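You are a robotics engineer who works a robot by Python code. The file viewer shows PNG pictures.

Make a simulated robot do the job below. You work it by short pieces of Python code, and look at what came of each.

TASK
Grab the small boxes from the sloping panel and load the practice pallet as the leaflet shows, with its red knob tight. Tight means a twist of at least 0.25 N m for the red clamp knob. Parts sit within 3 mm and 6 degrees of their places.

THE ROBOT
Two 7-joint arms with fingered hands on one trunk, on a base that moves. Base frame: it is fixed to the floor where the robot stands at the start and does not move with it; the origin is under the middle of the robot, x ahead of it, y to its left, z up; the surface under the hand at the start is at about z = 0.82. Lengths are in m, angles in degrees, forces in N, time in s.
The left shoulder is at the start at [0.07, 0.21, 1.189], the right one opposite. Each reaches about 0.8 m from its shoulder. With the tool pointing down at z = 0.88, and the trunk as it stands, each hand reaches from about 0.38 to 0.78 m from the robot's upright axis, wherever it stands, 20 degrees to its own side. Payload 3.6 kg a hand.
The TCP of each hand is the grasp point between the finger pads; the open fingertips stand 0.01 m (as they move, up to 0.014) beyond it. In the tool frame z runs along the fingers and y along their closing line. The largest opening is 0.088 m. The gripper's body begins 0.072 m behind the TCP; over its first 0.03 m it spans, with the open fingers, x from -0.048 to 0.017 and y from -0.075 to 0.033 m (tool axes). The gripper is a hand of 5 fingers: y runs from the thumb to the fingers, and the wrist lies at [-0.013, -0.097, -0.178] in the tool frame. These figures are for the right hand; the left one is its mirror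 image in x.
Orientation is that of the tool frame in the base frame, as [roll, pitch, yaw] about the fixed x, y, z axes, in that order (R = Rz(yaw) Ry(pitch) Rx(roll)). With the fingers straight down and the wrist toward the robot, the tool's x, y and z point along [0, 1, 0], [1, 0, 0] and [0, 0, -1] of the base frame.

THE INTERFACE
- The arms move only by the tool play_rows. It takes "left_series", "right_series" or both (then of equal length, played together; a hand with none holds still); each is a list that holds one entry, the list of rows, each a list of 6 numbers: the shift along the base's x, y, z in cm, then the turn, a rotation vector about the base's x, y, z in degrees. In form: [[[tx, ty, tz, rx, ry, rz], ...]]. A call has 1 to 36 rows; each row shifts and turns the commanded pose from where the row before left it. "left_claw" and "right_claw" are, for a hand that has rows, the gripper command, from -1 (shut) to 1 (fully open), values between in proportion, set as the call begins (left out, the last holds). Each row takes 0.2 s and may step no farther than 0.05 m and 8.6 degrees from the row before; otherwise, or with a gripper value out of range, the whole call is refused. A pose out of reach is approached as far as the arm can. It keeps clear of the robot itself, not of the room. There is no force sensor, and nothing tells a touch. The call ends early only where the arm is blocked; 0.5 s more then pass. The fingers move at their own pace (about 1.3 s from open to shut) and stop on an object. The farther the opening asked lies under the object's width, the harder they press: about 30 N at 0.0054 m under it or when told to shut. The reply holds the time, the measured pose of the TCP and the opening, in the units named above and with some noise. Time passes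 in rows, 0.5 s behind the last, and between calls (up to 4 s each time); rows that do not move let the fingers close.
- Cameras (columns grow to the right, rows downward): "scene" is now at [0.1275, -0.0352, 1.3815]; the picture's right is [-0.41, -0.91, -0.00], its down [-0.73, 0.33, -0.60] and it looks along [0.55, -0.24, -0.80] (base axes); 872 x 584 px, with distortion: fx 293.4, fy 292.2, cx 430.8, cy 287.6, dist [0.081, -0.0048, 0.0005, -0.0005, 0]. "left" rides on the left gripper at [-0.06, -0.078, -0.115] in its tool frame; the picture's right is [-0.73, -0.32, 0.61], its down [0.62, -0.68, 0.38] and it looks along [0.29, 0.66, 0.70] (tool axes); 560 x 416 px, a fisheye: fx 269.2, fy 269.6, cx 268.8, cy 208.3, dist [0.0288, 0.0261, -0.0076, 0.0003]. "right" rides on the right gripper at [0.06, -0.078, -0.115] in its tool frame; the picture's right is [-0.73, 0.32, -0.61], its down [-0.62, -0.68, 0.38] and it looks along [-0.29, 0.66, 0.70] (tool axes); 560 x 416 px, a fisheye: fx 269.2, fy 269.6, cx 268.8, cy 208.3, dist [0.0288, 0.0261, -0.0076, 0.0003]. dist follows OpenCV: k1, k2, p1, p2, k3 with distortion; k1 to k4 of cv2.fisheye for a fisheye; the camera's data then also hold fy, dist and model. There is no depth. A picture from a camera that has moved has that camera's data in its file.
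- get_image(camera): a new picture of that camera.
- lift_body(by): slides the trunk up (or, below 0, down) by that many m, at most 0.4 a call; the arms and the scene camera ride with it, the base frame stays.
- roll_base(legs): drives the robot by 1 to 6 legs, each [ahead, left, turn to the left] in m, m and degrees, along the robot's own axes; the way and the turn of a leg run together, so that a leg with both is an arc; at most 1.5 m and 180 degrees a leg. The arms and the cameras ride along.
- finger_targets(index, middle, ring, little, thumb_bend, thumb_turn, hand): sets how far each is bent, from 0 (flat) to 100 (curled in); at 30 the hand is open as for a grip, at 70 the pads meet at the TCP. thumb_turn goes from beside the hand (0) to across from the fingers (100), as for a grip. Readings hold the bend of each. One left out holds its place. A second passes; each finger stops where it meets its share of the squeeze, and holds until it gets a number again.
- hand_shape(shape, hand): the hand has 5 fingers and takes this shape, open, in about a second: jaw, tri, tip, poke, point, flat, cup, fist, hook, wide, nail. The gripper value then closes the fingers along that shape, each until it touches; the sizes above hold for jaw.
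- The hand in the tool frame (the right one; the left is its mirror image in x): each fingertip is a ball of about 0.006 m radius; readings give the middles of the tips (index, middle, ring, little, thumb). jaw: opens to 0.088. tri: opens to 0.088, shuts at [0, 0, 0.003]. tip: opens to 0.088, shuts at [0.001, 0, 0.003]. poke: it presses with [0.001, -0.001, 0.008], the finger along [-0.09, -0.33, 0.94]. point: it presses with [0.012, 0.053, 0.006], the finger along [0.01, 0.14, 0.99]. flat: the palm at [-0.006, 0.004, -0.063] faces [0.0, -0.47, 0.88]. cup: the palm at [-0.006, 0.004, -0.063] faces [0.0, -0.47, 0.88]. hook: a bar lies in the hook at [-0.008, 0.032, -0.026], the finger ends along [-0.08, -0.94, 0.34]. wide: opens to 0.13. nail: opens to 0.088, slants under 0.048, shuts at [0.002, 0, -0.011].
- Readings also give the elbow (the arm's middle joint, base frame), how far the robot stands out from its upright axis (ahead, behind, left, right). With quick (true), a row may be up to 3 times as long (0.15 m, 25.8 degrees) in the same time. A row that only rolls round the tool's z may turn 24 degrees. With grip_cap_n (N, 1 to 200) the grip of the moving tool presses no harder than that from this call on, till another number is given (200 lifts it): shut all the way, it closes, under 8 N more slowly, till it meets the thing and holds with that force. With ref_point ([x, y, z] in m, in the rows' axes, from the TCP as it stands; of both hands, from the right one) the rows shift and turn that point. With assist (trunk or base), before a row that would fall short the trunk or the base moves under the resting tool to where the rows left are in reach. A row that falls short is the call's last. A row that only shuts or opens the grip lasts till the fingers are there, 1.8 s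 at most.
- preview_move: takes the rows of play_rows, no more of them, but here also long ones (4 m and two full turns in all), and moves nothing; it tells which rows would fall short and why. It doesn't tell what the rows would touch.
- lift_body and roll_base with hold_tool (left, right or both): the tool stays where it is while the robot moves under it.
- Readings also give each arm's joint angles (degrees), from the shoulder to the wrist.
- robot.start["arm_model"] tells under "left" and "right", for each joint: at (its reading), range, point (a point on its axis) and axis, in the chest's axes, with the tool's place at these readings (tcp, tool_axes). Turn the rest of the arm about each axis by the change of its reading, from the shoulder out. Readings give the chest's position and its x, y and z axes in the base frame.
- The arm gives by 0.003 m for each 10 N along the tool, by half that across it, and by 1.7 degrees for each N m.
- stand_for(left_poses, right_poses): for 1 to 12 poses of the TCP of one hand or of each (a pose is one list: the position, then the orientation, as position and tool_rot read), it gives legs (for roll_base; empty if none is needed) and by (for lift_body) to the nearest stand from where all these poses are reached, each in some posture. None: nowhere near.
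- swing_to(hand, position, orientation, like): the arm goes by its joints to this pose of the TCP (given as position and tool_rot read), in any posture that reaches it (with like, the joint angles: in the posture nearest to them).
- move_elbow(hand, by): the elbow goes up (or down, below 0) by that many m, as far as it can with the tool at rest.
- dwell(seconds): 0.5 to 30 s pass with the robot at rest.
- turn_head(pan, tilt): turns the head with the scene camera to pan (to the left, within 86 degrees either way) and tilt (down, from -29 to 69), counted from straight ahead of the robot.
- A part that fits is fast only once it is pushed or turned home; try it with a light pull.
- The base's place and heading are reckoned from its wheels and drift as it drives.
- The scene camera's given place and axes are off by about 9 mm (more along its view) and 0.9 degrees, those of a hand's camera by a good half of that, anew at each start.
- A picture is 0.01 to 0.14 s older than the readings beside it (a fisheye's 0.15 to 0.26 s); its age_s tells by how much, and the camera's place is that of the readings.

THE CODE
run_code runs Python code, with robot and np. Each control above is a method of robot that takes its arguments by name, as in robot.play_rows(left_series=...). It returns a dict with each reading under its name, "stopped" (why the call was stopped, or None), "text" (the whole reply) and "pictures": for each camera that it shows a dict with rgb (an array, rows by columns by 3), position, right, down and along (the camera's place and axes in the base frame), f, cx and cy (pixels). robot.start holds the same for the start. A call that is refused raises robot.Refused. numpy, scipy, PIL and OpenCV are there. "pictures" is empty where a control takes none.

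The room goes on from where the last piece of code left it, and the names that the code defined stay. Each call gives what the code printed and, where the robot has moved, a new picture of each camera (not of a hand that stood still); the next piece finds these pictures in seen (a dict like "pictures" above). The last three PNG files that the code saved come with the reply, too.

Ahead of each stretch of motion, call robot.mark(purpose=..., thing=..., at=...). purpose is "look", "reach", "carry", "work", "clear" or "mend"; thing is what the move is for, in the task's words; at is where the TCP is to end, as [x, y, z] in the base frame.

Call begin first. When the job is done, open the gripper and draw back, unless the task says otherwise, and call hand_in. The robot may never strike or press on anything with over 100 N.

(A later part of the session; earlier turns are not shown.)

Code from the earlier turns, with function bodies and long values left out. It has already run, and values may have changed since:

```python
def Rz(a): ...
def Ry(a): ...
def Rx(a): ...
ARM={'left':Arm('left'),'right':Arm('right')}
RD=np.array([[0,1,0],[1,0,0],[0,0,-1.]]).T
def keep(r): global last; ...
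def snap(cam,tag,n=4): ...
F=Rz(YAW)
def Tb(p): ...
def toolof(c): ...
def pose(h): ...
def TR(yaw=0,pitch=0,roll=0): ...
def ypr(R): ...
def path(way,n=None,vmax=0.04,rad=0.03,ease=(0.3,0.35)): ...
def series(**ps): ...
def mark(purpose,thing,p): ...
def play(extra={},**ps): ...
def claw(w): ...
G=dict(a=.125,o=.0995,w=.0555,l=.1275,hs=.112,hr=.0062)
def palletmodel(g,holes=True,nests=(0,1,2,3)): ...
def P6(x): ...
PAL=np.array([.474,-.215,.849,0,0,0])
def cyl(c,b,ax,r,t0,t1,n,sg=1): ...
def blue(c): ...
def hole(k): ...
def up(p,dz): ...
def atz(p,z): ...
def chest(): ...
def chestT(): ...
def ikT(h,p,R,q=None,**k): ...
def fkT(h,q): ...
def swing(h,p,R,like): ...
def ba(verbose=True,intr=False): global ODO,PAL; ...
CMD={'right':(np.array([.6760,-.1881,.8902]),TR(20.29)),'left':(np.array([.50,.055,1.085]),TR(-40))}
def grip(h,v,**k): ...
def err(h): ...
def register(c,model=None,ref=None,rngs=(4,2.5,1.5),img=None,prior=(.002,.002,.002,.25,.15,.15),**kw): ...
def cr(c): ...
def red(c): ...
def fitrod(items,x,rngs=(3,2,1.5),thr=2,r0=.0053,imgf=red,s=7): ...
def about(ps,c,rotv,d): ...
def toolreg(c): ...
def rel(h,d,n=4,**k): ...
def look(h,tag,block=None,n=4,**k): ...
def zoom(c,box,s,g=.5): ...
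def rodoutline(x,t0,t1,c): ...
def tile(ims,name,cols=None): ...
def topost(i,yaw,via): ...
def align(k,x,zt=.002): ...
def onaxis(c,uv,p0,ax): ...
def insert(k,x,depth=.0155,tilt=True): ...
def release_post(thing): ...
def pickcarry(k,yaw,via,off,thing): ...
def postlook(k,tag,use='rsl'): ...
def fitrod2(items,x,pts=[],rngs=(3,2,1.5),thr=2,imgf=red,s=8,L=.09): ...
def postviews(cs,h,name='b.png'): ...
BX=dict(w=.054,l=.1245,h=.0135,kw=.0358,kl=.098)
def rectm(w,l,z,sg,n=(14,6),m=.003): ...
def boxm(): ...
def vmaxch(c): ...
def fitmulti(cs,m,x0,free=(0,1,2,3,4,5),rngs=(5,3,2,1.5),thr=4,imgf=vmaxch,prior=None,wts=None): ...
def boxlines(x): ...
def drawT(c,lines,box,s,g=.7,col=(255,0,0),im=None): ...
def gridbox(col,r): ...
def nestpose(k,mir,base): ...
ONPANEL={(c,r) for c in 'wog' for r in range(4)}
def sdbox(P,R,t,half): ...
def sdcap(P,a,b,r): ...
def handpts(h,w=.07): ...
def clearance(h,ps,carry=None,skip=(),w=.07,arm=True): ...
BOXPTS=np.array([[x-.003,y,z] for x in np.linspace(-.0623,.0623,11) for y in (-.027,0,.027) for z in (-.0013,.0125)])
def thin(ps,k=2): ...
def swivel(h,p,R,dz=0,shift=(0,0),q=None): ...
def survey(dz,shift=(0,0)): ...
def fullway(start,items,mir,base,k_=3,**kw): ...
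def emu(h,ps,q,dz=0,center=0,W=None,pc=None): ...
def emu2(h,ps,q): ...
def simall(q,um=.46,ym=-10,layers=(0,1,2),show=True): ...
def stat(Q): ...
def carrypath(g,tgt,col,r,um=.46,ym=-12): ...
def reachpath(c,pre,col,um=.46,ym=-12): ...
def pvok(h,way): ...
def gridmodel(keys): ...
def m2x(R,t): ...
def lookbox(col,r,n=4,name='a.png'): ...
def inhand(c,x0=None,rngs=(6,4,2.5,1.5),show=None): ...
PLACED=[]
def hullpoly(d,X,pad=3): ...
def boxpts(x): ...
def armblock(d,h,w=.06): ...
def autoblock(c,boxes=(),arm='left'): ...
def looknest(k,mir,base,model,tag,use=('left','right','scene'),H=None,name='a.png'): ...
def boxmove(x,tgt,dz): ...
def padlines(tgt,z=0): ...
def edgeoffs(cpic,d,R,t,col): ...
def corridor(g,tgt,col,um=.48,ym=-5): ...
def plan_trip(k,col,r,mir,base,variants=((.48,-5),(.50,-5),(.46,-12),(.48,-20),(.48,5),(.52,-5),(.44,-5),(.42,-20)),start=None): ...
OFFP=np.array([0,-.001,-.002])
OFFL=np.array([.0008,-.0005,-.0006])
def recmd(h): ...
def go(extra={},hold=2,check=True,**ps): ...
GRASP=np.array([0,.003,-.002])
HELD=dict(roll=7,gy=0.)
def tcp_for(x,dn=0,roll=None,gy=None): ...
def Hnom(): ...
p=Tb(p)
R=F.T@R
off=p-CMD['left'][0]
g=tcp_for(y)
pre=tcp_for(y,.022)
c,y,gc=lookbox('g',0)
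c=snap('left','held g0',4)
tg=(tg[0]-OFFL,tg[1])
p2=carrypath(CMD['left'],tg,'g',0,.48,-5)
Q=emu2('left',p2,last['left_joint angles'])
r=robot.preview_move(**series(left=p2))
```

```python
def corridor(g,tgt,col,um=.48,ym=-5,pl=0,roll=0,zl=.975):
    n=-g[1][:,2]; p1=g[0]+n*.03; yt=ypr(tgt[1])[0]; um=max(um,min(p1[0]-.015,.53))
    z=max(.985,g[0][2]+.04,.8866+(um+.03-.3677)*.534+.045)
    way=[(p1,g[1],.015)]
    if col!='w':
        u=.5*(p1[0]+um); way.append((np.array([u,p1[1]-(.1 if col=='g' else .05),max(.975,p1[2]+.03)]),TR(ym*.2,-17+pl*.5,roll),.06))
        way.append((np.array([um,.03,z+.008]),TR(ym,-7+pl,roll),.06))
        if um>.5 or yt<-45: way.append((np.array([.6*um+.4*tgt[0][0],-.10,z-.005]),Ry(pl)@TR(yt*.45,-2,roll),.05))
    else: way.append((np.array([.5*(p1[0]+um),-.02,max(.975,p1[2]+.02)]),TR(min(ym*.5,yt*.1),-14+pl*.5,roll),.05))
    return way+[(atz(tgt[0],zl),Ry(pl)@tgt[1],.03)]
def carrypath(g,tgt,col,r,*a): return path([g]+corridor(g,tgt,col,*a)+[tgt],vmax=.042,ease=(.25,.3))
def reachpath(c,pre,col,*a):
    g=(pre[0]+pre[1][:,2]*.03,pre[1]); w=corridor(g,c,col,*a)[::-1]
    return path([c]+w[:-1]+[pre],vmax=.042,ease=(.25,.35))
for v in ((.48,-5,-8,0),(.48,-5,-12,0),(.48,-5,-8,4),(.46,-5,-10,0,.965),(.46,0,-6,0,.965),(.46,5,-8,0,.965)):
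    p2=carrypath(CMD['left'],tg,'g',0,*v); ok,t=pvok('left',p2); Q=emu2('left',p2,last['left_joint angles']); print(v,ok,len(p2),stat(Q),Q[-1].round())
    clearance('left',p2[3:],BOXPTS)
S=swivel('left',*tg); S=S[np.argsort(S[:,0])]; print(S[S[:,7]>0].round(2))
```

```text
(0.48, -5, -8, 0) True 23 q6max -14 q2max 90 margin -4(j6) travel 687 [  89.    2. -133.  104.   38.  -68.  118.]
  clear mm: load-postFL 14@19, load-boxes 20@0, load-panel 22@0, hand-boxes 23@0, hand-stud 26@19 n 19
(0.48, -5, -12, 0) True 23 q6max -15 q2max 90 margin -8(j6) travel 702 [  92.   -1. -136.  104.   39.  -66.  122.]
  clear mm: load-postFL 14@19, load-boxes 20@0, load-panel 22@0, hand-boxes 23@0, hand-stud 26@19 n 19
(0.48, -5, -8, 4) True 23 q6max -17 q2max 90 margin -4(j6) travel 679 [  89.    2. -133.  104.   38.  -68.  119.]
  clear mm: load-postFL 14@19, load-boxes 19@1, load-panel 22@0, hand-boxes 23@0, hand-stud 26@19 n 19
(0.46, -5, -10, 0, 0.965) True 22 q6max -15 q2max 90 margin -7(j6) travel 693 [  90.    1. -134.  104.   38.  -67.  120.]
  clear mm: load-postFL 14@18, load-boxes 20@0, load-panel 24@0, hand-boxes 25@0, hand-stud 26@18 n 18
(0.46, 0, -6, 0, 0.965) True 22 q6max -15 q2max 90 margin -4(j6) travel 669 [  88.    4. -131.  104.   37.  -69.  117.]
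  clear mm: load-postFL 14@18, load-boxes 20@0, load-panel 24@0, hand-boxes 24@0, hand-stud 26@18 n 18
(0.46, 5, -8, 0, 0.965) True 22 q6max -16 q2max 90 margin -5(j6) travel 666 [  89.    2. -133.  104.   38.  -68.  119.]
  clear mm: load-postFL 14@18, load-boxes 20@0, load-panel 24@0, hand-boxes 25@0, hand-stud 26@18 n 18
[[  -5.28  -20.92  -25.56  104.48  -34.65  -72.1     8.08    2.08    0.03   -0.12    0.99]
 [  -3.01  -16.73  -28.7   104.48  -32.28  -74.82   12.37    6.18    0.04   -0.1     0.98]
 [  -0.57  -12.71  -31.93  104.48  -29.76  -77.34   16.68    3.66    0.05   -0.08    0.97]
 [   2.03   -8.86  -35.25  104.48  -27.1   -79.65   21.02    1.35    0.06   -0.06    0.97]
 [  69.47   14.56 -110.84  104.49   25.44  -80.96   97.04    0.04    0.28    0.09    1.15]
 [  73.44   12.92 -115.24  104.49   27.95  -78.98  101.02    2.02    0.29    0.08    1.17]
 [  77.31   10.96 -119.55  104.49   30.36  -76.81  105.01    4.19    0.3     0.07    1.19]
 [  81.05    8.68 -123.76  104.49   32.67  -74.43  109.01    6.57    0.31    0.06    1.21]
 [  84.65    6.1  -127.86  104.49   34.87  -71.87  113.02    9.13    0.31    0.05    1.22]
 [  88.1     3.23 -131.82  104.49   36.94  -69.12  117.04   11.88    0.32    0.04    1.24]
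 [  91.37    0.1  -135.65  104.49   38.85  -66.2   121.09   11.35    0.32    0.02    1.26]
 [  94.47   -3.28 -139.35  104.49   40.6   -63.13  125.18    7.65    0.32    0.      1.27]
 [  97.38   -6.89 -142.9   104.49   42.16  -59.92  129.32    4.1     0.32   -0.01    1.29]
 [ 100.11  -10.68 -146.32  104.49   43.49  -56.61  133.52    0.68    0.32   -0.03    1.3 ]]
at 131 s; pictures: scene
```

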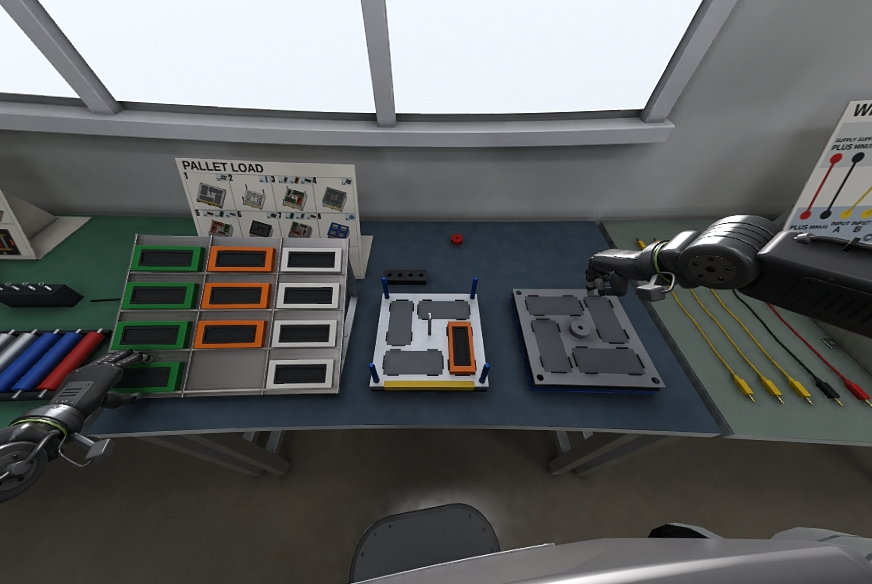

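```python
for v in ((.48,-5,6,0),(.48,-5,10,0),(.48,-5,14,0),(.48,0,10,0,.965),(.48,10,10,0,.965),(.48,10,10,5,.965)):
    p2=carrypath(CMD['left'],tg,'g',0,*v); ok,t=pvok('left',p2); Q=emu2('left',p2,last['left_joint angles']); print(v,ok,len(p2),stat(Q),Q[-1].round())
    clearance('left',p2[3:],BOXPTS)
```

```text
(0.48, -5, 6, 0) True 23 q6max -13 q2max 90 margin 2(j6) travel 682 [  81.    8. -124.  104.   33.  -74.  109.]
  clear mm: load-postFL 14@16, load-boxes 20@1, load-panel 22@0, hand-boxes 23@0, hand-stud 25@17 n 19
(0.48, -5, 10, 0) True 23 q6max -12 q2max 90 margin 3(j6) travel 687 [  80.    9. -123.  104.   32.  -75.  108.]
  clear mm: load-postFL 14@16, load-boxes 19@1, load-panel 22@0, hand-boxes 22@0, hand-stud 25@17 n 19
(0.48, -5, 14, 0) True 23 q6max -12 q2max 90 margin 4(j6) travel 693 [  79.   10. -122.  104.   31.  -76.  107.]
  clear mm: load-postFL 14@16, load-boxes 19@1, load-panel 22@0, hand-boxes 22@0, hand-stud 24@17 n 19
(0.48, 0, 10, 0, 0.965) True 22 q6max -13 q2max 90 margin 3(j6) travel 671 [  80.   10. -122.  104.   32.  -75.  108.]
  clear mm: load-postFL 14@15, load-boxes 18@0, load-panel 22@0, hand-boxes 23@0, hand-stud 25@16 n 18
(0.48, 10, 10, 0, 0.965) True 22 q6max -14 q2max 90 margin 3(j6) travel 659 [  80.   10. -122.  104.   32.  -75.  108.]
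  clear mm: load-postFL 14@15, load-boxes 18@0, load-panel 22@0, hand-boxes 23@0, hand-stud 25@16 n 18
(0.48, 10, 10, 5, 0.965) True 22 q6max -17 q2max 90 margin 2(j6) travel 655 [  80.    9. -122.  104.   32.  -75.  108.]
  clear mm: load-postFL 14@15, load-boxes 17@0, load-panel 21@0, hand-boxes 23@0, hand-stud 25@16 n 18
at 131 s; pictures: scene
```

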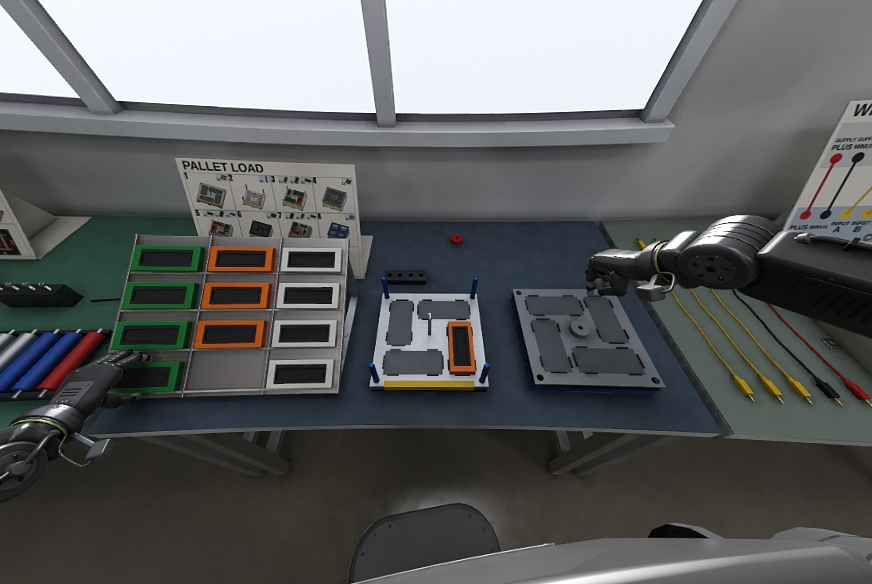

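```python
p2=carrypath(CMD['left'],tg,'g',0,.48,0,8,0,.97); Q=emu2('left',p2,last['left_joint angles']); print(stat(Q)); clearance('left',p2[3:],BOXPTS)
mark('carry','green box',tg[0])
go(left=p2); err('left')
x,tgt,cs=looknest('F',False,PAL,palletmodel(G),'F1 above',H=Hnom())
```

```text
q6max -13 q2max 90 margin 3(j6) travel 672
  clear mm: load-postFL 14@15, load-boxes 18@0, load-panel 23@0, hand-boxes 23@0, hand-stud 25@16 n 18
left at [ 0.4027 -0.177   0.8702] [-0.1 -0.   7.2] meas-cmd mm [-3.1 -0.9 -0.6] deg [ 0.19 -0.03  0.12] w 0.051 q [80, 9, -123, 106, 32, -76, 109] t 137.6
reg 100 left [-1.13 -0.2  -1.35  0.04 -0.11 -0.05] 91 0.12
reg 101 right [ 0.28 -0.53 -0.12  0.03 -0.05  0.05] 100 0.08
reg 102 scene [-0.2   0.21  0.55  0.05 -0.03  0.04] 88 0.06
tool reg-cmd [-1.9 -0.6  0.9] in hand [ -0.2   2.1  -2.3   0.5   1.  -11.6]
box-nest left only [-3.9 -1.2  7.7  1.   2.  -3.7] all [-2.87 -0.98  6.12  0.7   1.05 -4.4 ] sd [0.08 0.07 0.11 0.06 0.17 0.11] [48, 50, 0] 0.14
at 138 s; pictures: scene, left, a.png
```

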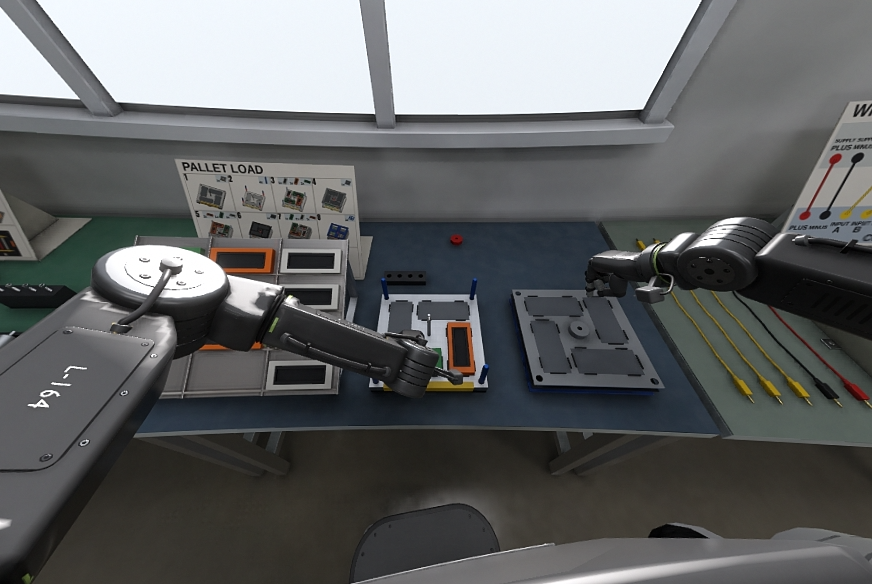

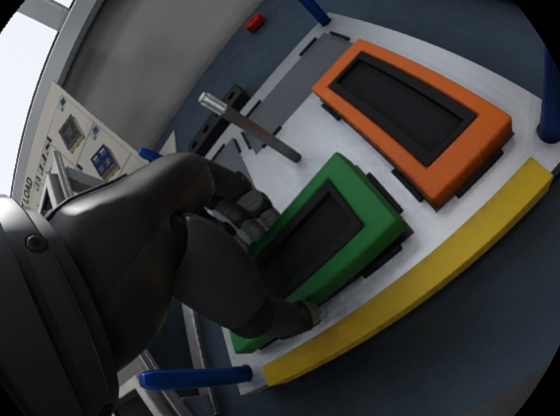

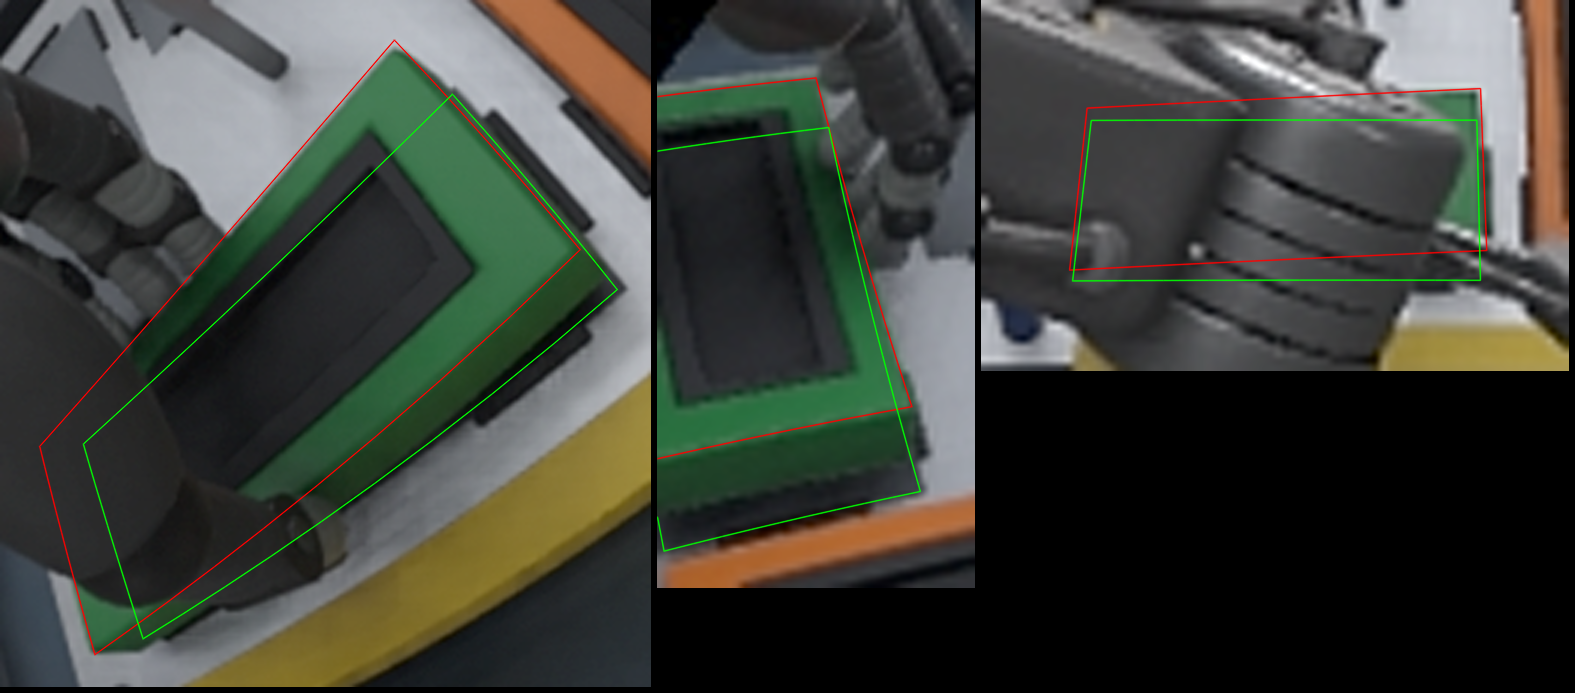

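```python
t1=boxmove(x,tgt,.0042); print(t1[0],ypr(t1[1]))
Q=emu2('left',path([CMD['left'],t1],n=3),last['left_joint angles']); print(stat(Q),Q[-1].round())
go(left=path([CMD['left'],t1],n=3)); err('left')
def Hof(x,cs):
    pt,Rt=toolreg(cs[0]); R,t=P6(x); return Rt.T@R,Rt.T@(t-pt)
Hc=Hof(x,cs)
x,tgt,cs=looknest('F',False,PAL,palletmodel(G),'F1 above2',H=Hc,use=('left','right'))
```

```text
[ 0.4087 -0.1751  0.869 ] [-0.9674 -0.9935 11.4137]
q6max -75 q2max 9 margin 5(j6) travel 17 [  82.    5. -126.  102.   34.  -76.  108.]
left at [ 0.4076 -0.1763  0.8672] [-0.7 -1.2 11.5] meas-cmd mm [-1.1 -1.2 -1.8] deg [ 0.06 -0.24  0.29] w 0.0491 q [82, 6, -125, 104, 34, -79, 109] t 139.2
reg 103 left [ 0.24 -1.09 -1.31 -0.01 -0.15 -0.07] 91 0.12
reg 104 right [ 0.27 -0.33 -0.14  0.04 -0.05  0.05] 100 0.09
tool reg-cmd [-1.3 -0.1 -0.2] in hand [  0.1   2.   -2.4   1.    0.5 -13.9]
box-nest left only [ 0.7  0.3  3.1  0.4 -1.1 -2.6] all [ 0.88  0.51  2.96  0.56 -0.78 -2.37] sd [0.06 0.09 0.08 0.07 0.38 0.09] [48, 58] 0.16
at 139 s; pictures: scene, left, a.png
```

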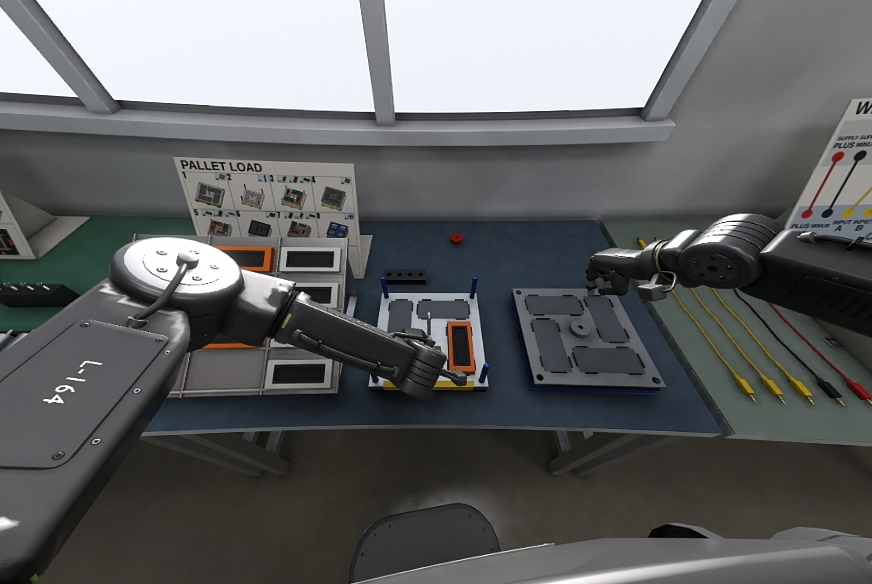

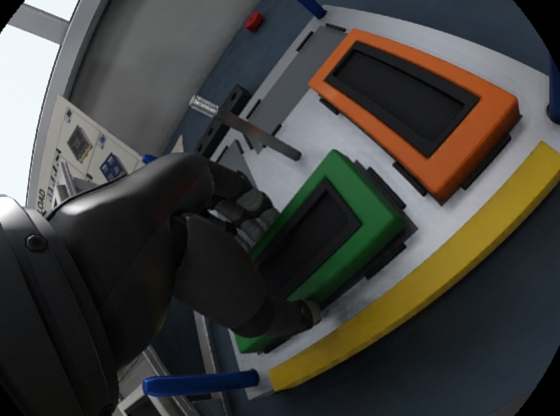

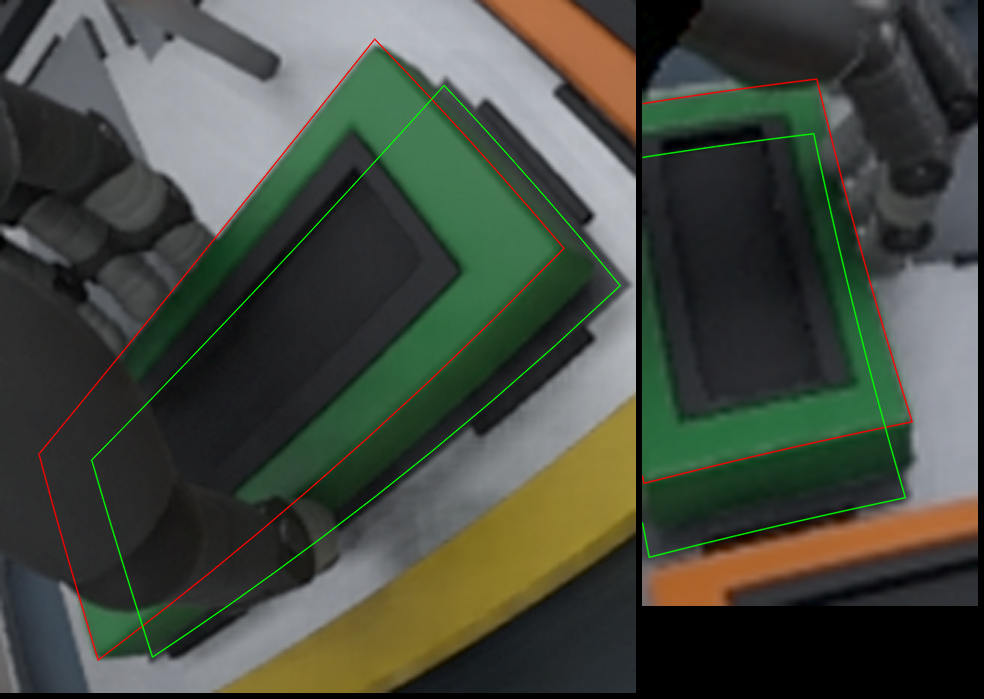

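```python
xx=x.copy(); xx[4]=0; xx[5]=0; xx[1]-=.0003
t1=boxmove(xx,tgt,-.0008); print(t1[0]-CMD['left'][0],ypr(t1[1]))
mid=(atz(t1[0],CMD['left'][0][2]-.0005),t1[1])
go(left=[CMD['left'],mid]+path([mid,t1],n=2)[1:]); err('left')
Hc=Hof(x,cs)
x,tgt,cs=looknest('F',False,PAL,palletmodel(G),'F1 down',H=Hc,use=('left','right'))
```

```text
[-0.0009 -0.0002 -0.0038] [-1.5303 -0.9935 11.4137]
left at [ 0.4066 -0.1762  0.8665] [-1.2 -1.2 11.6] meas-cmd mm [-1.2 -0.8  1.3] deg [ 0.22 -0.22  0.37] w 0.05 q [81, 6, -125, 104, 33, -78, 108] t 140.8
reg 105 left [-0.97 -0.68 -0.35 -0.06 -0.03  0.01] 87 0.12
reg 106 right [ 0.3  -0.35 -0.    0.05 -0.02  0.05] 101 0.09
tool reg-cmd [-0.3 -0.2  1.7] in hand [  0.1   2.4  -1.8   1.4   1.  -13.6]
box-nest left only [ 1.3  0.3  1.3  0.5 -1.4 -2.3] all [ 1.02  0.46  1.77  0.66 -0.5  -2.05] sd [0.06 0.1  0.09 0.08 0.43 0.11] [48, 59] 0.2
at 141 s; pictures: scene, a.png
```

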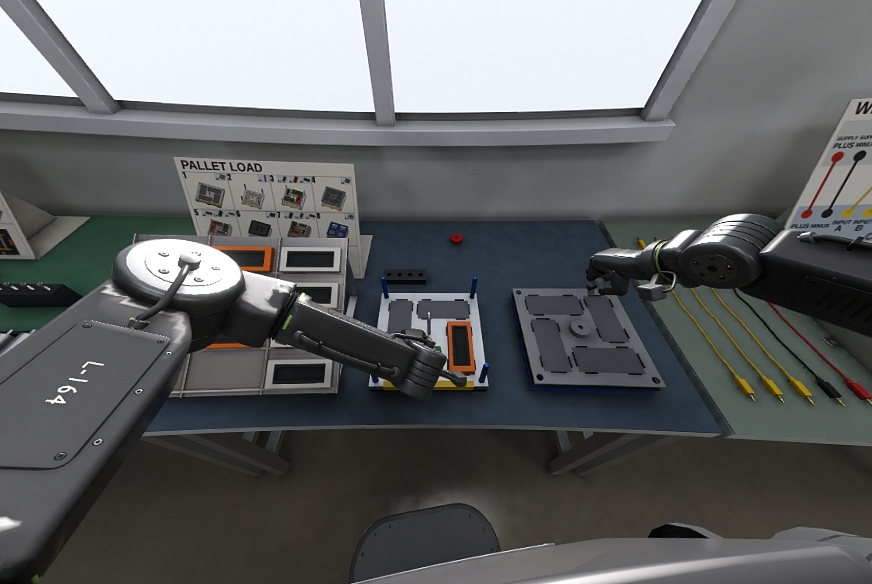

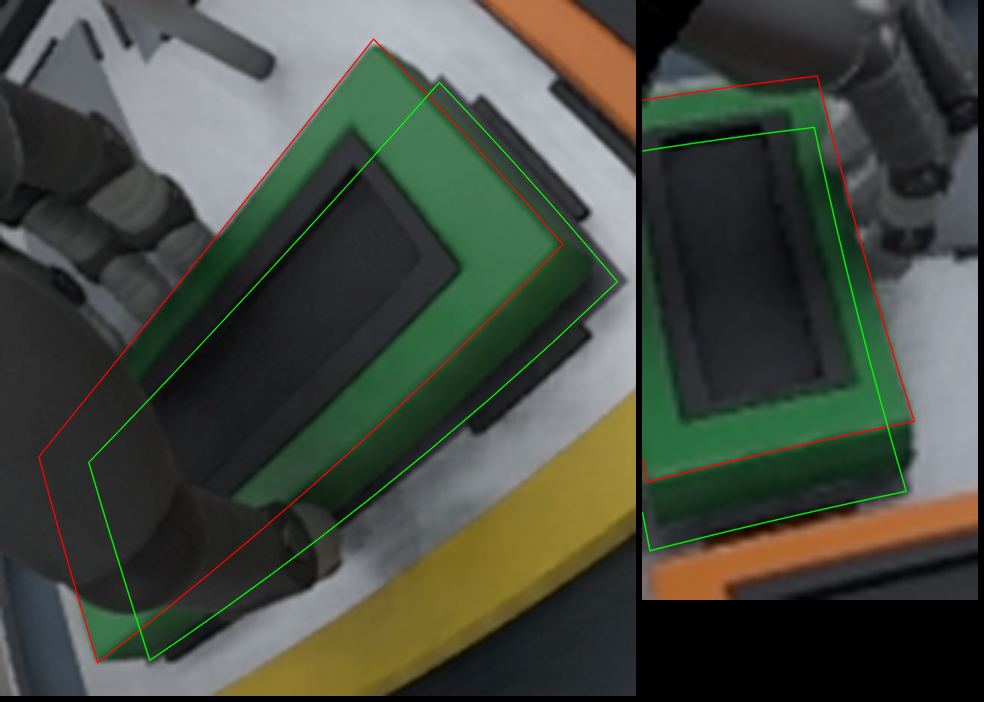

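```python
p,R=CMD['left']; t1=(p+[-.0014,-.0002,.0006],Rz(-.9)@R)
go(left=path([CMD['left'],t1],n=2)); err('left')
Hc=Hof(x,cs)
x,tgt,cs=looknest('F',False,PAL,palletmodel(G),'F1 down2',H=Hc,use=('left','right'))
```

```text
left at [ 0.4045 -0.1761  0.8645] [-2.1 -1.3 11.8] meas-cmd mm [-1.9 -0.5 -1.3] deg [ 0.38 -0.27  0.3 ] w 0.05 q [81, 6, -125, 104, 32, -78, 108] t 142.2
reg 107 left [-1.16 -0.59 -1.65  0.08 -0.08  0.04] 92 0.11
reg 108 right [ 0.3  -0.62 -0.13  0.03 -0.04  0.07] 101 0.08
tool reg-cmd [-0.7  0.2  0.4] in hand [  0.1   1.6  -2.1   1.1   0.9 -12.7]
box-nest left only [-0.9 -0.2  0.8 -0.8 -0.6 -1. ] all [-0.76 -0.06  0.69 -0.79 -0.48 -0.99] sd [0.1  0.09 0.12 0.08 0.22 0.14] [48, 51] 0.15
at 142 s; pictures: scene, a.png
```

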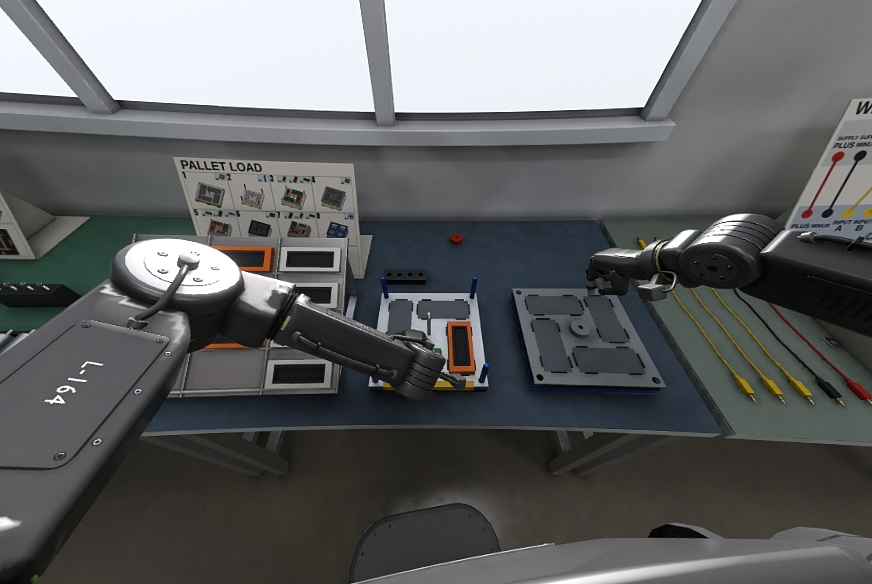

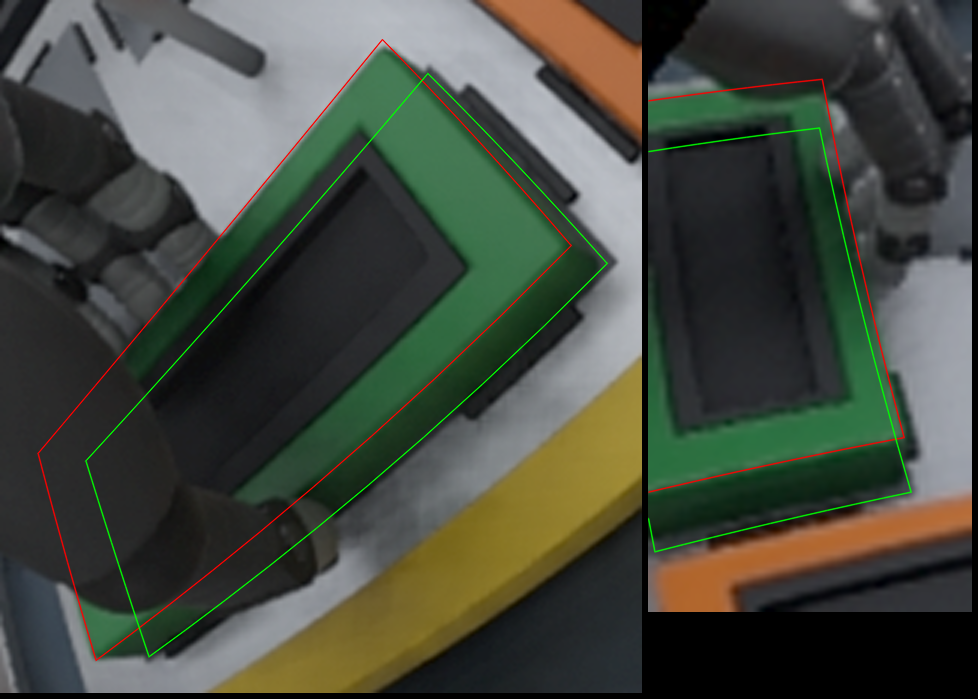

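```python
HELD=dict(roll=0,gy=.003)
def plan_trip(k,col,r,mir,base,variants=((.48,-5,0,0),),rv_=None,start=None,q0=None,show=False):
    c=CMD['left'] if start is None else start; g=tcp_for(gridbox(col,r)); g=(g[0]-OFFP,g[1]); pre=(g[0]-g[1][:,2]*.025,g[1]); tg=tcp_for(nestpose(k,mir,base),.006); tg=(tg[0]-OFFL,tg[1])
    out=[]
    for v in variants:
        p1=reachpath(c,pre,col,*(v if rv_ is None else rv_)); p2=carrypath(g,tg,col,r,*v); ok,t=pvok('left',thin(p1)+thin(p2))
        Q1=emu2('left',p1+[g],last['left_joint angles'] if q0 is None else q0); Q2=emu2('left',p2,Q1[-1]); print(v,ok,'' if ok else t[30:130],'\n  reach',stat(Q1),Q1[-1].round(),'\n  carry',stat(Q2),Q2[-1].round())
        if show: print(Q1[::3].round(),Q2[::3].round())
        out.append(p1)
    return out
P1=plan_trip('L','w',0,False,PAL,variants=((.48,-5,0,0),(.48,-30,0,0),(.48,20,0,0)),rv_=(.48,-5,8,0,.965),show=False)
clearance('left',P1[0][2:])
Q1=emu2('left',P1[0],last['left_joint angles']); print(Q1[::2].round())
```

```text
(0.48, -5, 0, 0) True  
  reach q6max -63 q2max 62 margin 3(j6) travel 322 [  74.   58. -136.  124.  -35.  -67.  124.] 
  carry q6max 42 q2max 61 margin -0(j3) travel 502 [  86.    5. -139.   52.   -7.   42.   82.]
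(0.48, -30, 0, 0) True  
  reach q6max -63 q2max 62 margin 3(j6) travel 322 [  74.   58. -136.  124.  -35.  -67.  124.] 
  carry q6max 42 q2max 61 margin 1(j3) travel 479 [  86.    5. -139.   52.   -7.   42.   82.]
(0.48, 20, 0, 0) True  
  reach q6max -63 q2max 62 margin 3(j6) travel 322 [  74.   58. -136.  124.  -35.  -67.  124.] 
  carry q6max 42 q2max 61 margin -0(j3) travel 502 [  86.    5. -139.   52.   -7.   42.   82.]
  clear mm: hand-boxes 18@9, hand-stud 23@0, hand-panel 26@10 n 10
[[  81.    6. -125.  104.   32.  -78.  108.]
 [  86.    7. -124.  106.   38.  -76.  105.]
 [  90.    8. -121.  108.   45.  -76.  102.]
 [  94.   11. -119.  112.   50.  -76.   99.]
 [  96.   18. -120.  117.   47.  -74.  100.]
 [  97.   27. -123.  123.   38.  -71.  102.]
 [  97.   36. -126.  127.   28.  -67.  103.]
 [  96.   45. -129.  130.   16.  -64.  105.]
 [  92.   52. -132.  132.    1.  -64.  108.]
 [  86.   57. -135.  132.  -15.  -65.  113.]
 [  79.   61. -137.  130.  -32.  -67.  119.]]
at 142 s; pictures: scene
```

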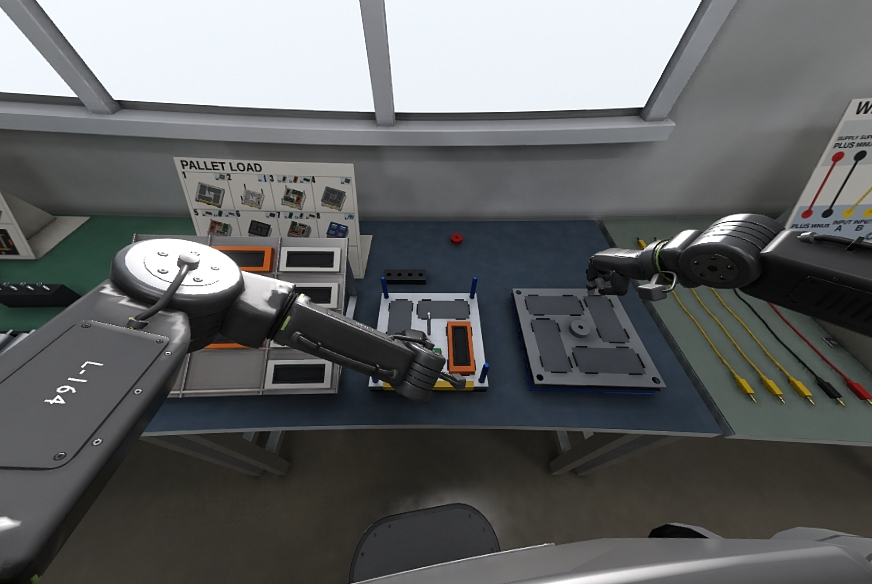

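```python
g=tcp_for(gridbox('w',0)); g=(g[0]-OFFP,g[1]); tg=tcp_for(nestpose('L',False,PAL),.006); tg=(tg[0]-OFFL,tg[1])
p2=carrypath(g,tg,'w',0,.48,-30,0,0); Q2=emu2('left',p2,[74,58,-136,124,-35,-67,124]); print(Q2[::2].round()); clearance('left',p2[2:],BOXPTS,skip=[('w',0)])
S=swivel('left',*g); S=S[np.argsort(S[:,0])]; print(S[S[:,7]>0].round(2))
S=swivel('left',*tg); S=S[np.argsort(S[:,0])]; print(S[S[:,7]>0][::2].round(2))
```

```text
[[  74.   58. -136.  124.  -35.  -67.  124.]
 [  77.   61. -137.  129.  -34.  -67.  121.]
 [  86.   60. -136.  132.  -21.  -60.  112.]
 [  94.   56. -135.  131.   -8.  -53.  106.]
 [ 100.   51. -136.  128.    3.  -45.  101.]
 [ 104.   47. -137.  124.    8.  -37.   96.]
 [ 107.   43. -139.  120.   11.  -28.   92.]
 [ 109.   39. -141.  115.   13.  -19.   89.]
 [ 110.   34. -143.  110.   15.  -10.   87.]
 [ 111.   28. -145.  104.   16.   -1.   84.]
 [ 112.   23. -146.   98.   13.    8.   86.]
 [ 110.   20. -145.   91.    2.   17.   93.]
 [ 107.   17. -142.   83.   -4.   26.   94.]
 [ 104.   13. -141.   75.   -5.   35.   92.]
 [ 100.    9. -140.   67.   -6.   41.   89.]
 [  96.    8. -140.   63.   -7.   42.   87.]
 [  89.    6. -139.   56.   -7.   42.   84.]
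 [  86.    5. -139.   52.   -7.   42.   82.]]
  clear mm: load-boxes 7@8, load-panel 10@9, load-postBL 14@15, hand-boxes 17@0, hand-panel 24@0, hand-stud 29@16 n 18
[[ -24.52   12.37    0.42  123.69   13.87  -33.59   -2.61   20.31   -0.09    0.05    0.98]
 [ -24.49   15.64   -1.51  123.69   10.43  -32.88    3.48   20.31   -0.09    0.07    0.99]
 [ -24.44    9.      2.4   123.69   17.19  -34.54   -8.67   20.31   -0.09    0.03    0.98]
 [ -24.34   18.83   -3.43  123.69    6.89  -32.38    9.59   20.31   -0.09    0.08    0.99]
 [ -24.23    5.51    4.43  123.69   20.35  -35.71  -14.69   20.31   -0.09    0.02    0.98]
 [ -24.08   21.95   -5.37  123.69    3.3   -32.09   15.71   20.31   -0.09    0.1     0.99]
 [ -23.88    1.89    6.55  123.69   23.3   -37.13  -20.64   20.31   -0.09   -0.      0.98]
 [ -23.71   25.03   -7.35  123.69   -0.31  -32.     21.82   20.31   -0.09    0.11    1.  ]
 [ -23.38   -1.87    8.79  123.69   26.    -38.78  -26.5    20.31   -0.08   -0.02    0.97]
 [ -23.2    28.1    -9.4   123.69   -3.91  -32.13   27.91   20.31   -0.09    0.13    1.  ]
 [ -22.69   -5.77   11.17  123.68   28.43  -40.67  -32.26   17.23   -0.07   -0.04    0.97]
 [ -22.55   31.16  -11.55  123.69   -7.46  -32.45   33.98   20.31   -0.08    0.14    1.01]
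 [ -21.8    -9.78   13.71  123.68   30.55  -42.79  -37.87   13.22   -0.07   -0.06    0.97]
 [ -21.72   34.23  -13.86  123.69  -10.93  -32.98   39.99   20.31   -0.08    0.15    1.02]
 [ -20.69   37.32  -16.35  123.69  -14.28  -33.71   45.93   20.31   -0.07    0.17    1.02]
 [ -20.68  -13.88   16.44  123.68   32.33  -45.1   -43.32    9.12   -0.06   -0.08    0.98]
 [ -19.42   40.43  -19.07  123.69  -17.46  -34.65   51.77   20.31   -0.07    0.18    1.03]
 [ -19.29  -18.02   19.39  123.68   33.77  -47.58  -48.59    4.98   -0.05   -0.1     0.98]
 [ -17.84   43.54  -22.08  123.69  -20.44  -35.78   57.46   20.31   -0.06    0.19    1.04]
 [ -17.6   -22.15   22.58  123.68   34.87  -50.19  -53.66    0.85   -0.03   -0.11    0.98]
 [ -15.92   46.62  -25.42  123.7   -23.16  -37.09   62.96   20.3    -0.05    0.21    1.05]
 [ -13.61   49.62  -29.14  123.7   -25.59  -38.55   68.19   20.3    -0.04    0.22    1.06]
 [ -13.61   49.62  -29.14  123.7   -25.59  -38.55   68.19   20.3    -0.04    0.22    1.06]
 [ -10.86   52.47  -33.24  123.7   -27.71  -40.11   73.11   20.3    -0.03    0.23    1.07]
 [  -7.68   55.1   -37.72  123.7   -29.5   -41.74   77.64   20.3    -0.02    0.24    1.08]
 [  -4.08   57.47  -42.53  123.7   -30.98  -43.37   81.77   20.3    -0.01    0.25    1.08]
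 [  -0.13   59.53  -47.62  123.7   -32.18  -44.96   85.49   20.3    -0.      0.25    1.09]
 [   4.12   61.27  -52.92  123.7   -33.14  -46.5    88.84   20.3     0.01    0.26    1.1 ]
 [   8.6    62.71  -58.37  123.71  -33.9   -47.98   91.86   20.29    0.02    0.26    1.11]
 [  13.25   63.86  -63.94  123.71  -34.51  -49.38   94.61   20.29    0.03    0.27    1.12]
 [  18.03   64.75  -69.58  123.71  -35.    -50.73   97.13   20.29    0.03    0.27    1.12]
 [  22.9    65.4   -75.27  123.71  -35.38  -52.03   99.49   20.29    0.04    0.27    1.13]
 [  27.84   65.83  -80.99  123.71  -35.68  -53.29  101.71   20.29    0.05    0.27    1.13]
 [  32.81   66.05  -86.74  123.71  -35.91  -54.54  103.85   20.29    0.06    0.28    1.14]
 [  37.8    66.06  -92.49  123.71  -36.08  -55.78  105.94   20.29    0.07    0.28    1.15]
 [  42.79   65.87  -98.25  123.71  -36.19  -57.04  108.01   20.29    0.08    0.28    1.15]
 [  47.76   65.47 -104.01  123.71  -36.25  -58.33  110.09   20.29    0.08    0.28    1.16]
 [  52.68   64.84 -109.75  123.71  -36.26  -59.67  112.21   20.29    0.09    0.28    1.17]
 [  57.54   63.96 -115.47  123.71  -36.2   -61.08  114.42   19.92    0.1     0.28    1.17]
 [  62.3    62.81 -121.16  123.71  -36.07  -62.57  116.74   18.43    0.11    0.28    1.18]
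 [  66.92   61.35 -126.78  123.71  -35.86  -64.18  119.21   16.82    0.12    0.27    1.19]
 [  71.36   59.54 -132.32  123.71  -35.55  -65.91  121.87   14.68    0.14    0.27    1.19]
 [  75.56   57.34 -137.73  123.71  -35.12  -67.79  124.75    9.27    0.15    0.27    1.2 ]
 [  79.44   54.71 -142.96  123.71  -34.53  -69.82  127.88    4.04    0.16    0.26    1.21]]
[[  45.51    3.3   -35.75   52.4    62.34  -80.42  -75.53    0.58    0.25    0.03    1.07]
 [  48.72    6.99  -46.29   52.41   72.05  -75.69  -73.49    5.31    0.25    0.05    1.08]
 [  52.53    9.97  -56.95   52.41   81.68  -70.77  -72.29   10.23    0.26    0.06    1.09]
 [  56.78   12.17  -67.67   52.42   91.34  -65.82  -71.96   15.18    0.27    0.07    1.11]
 [  59.02   12.95  -73.01   52.42   96.21  -63.39  -72.14   17.61    0.27    0.08    1.12]
 [  63.59   13.87  -83.61   52.43  106.14  -58.71  -73.19   22.29    0.28    0.08    1.13]
 [  68.13   13.96  -93.95   52.43  116.39  -54.39  -75.2    26.61    0.29    0.08    1.15]
 [  72.46   13.3  -103.92   52.44  127.04  -50.57  -78.17   30.43    0.29    0.08    1.17]
 [  76.45   11.98 -113.42   52.44  138.11  -47.38  -82.04   25.89    0.3     0.08    1.18]
 [  80.02   10.13 -122.41   52.44  149.55  -44.92  -86.7    14.45    0.31    0.07    1.2 ]
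 [  83.13    7.84 -130.94   52.44  161.27  -43.24  -91.96    2.73    0.31    0.06    1.21]]
at 142 s; pictures: none, as the robot has not moved
```

```python
PLACED.append(nestpose('F',False,PAL))
mark('clear','green box',up(CMD['left'][0],.1))
grip('left',claw(.066))
p1=P1[0]; mark('reach','white box',p1[-1][0])
go(left=p1); err('left')
c,y,gc=lookbox('w',0)
cR=snap('right','after F1',4); cS=snap('scene','after F1',4)
for k in (cR,cS): autoblock(k,PLACED); register(k,rngs=(4,2.5,1.5)); k['block']=k['block0']
for t in PLACED:
    xx,Ms,mad,sd=fitmulti([cR,cS],rectm(BX['kw'],BX['kl'],0,1,n=(30,12)),t,rngs=(3,2,1.5),prior=[.003,.003,.002,3,3,3]); print(((xx-t)*[1e3,1e3,1e3,1,1,1]).round(2),[int(M['ok'].sum()) for M in Ms],round(mad,2))
```

```text
left at [0.356  0.0504 0.9081] [ -0.2 -28.3   0.1] meas-cmd mm [-0.9  0.9 -0.8] deg [ 0.12 -0.24  0.04] w 0.0669 q [64, 66, -122, 130, -36, -64, 114] t 146.3
grid [-3.   1.7 -2.1  0.2 -0.3 -0. ] 72 0.11 box-grid [ 0.  0.  0.  0. -0.  0.] 24 0.09
to go (tool axes) mm [-0.2 -3.1 27.1] deg [-0.05 -0.04 -0.21]
reg 110 right [ 0.79 -1.97 -0.21 -0.03 -0.04  0.06] 118 0.1
reg 111 scene [-0.23  0.11  0.58  0.03  0.13  0.05] 114 0.12
[-0.86 -0.07  0.82 -0.12 -0.16  0.33] [84, 84] 0.06
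[-0.33  0.57 -0.58 -0.44  0.63 -0.45] [55, 84] 0.11
at 146 s; pictures: scene, left, a.png
```

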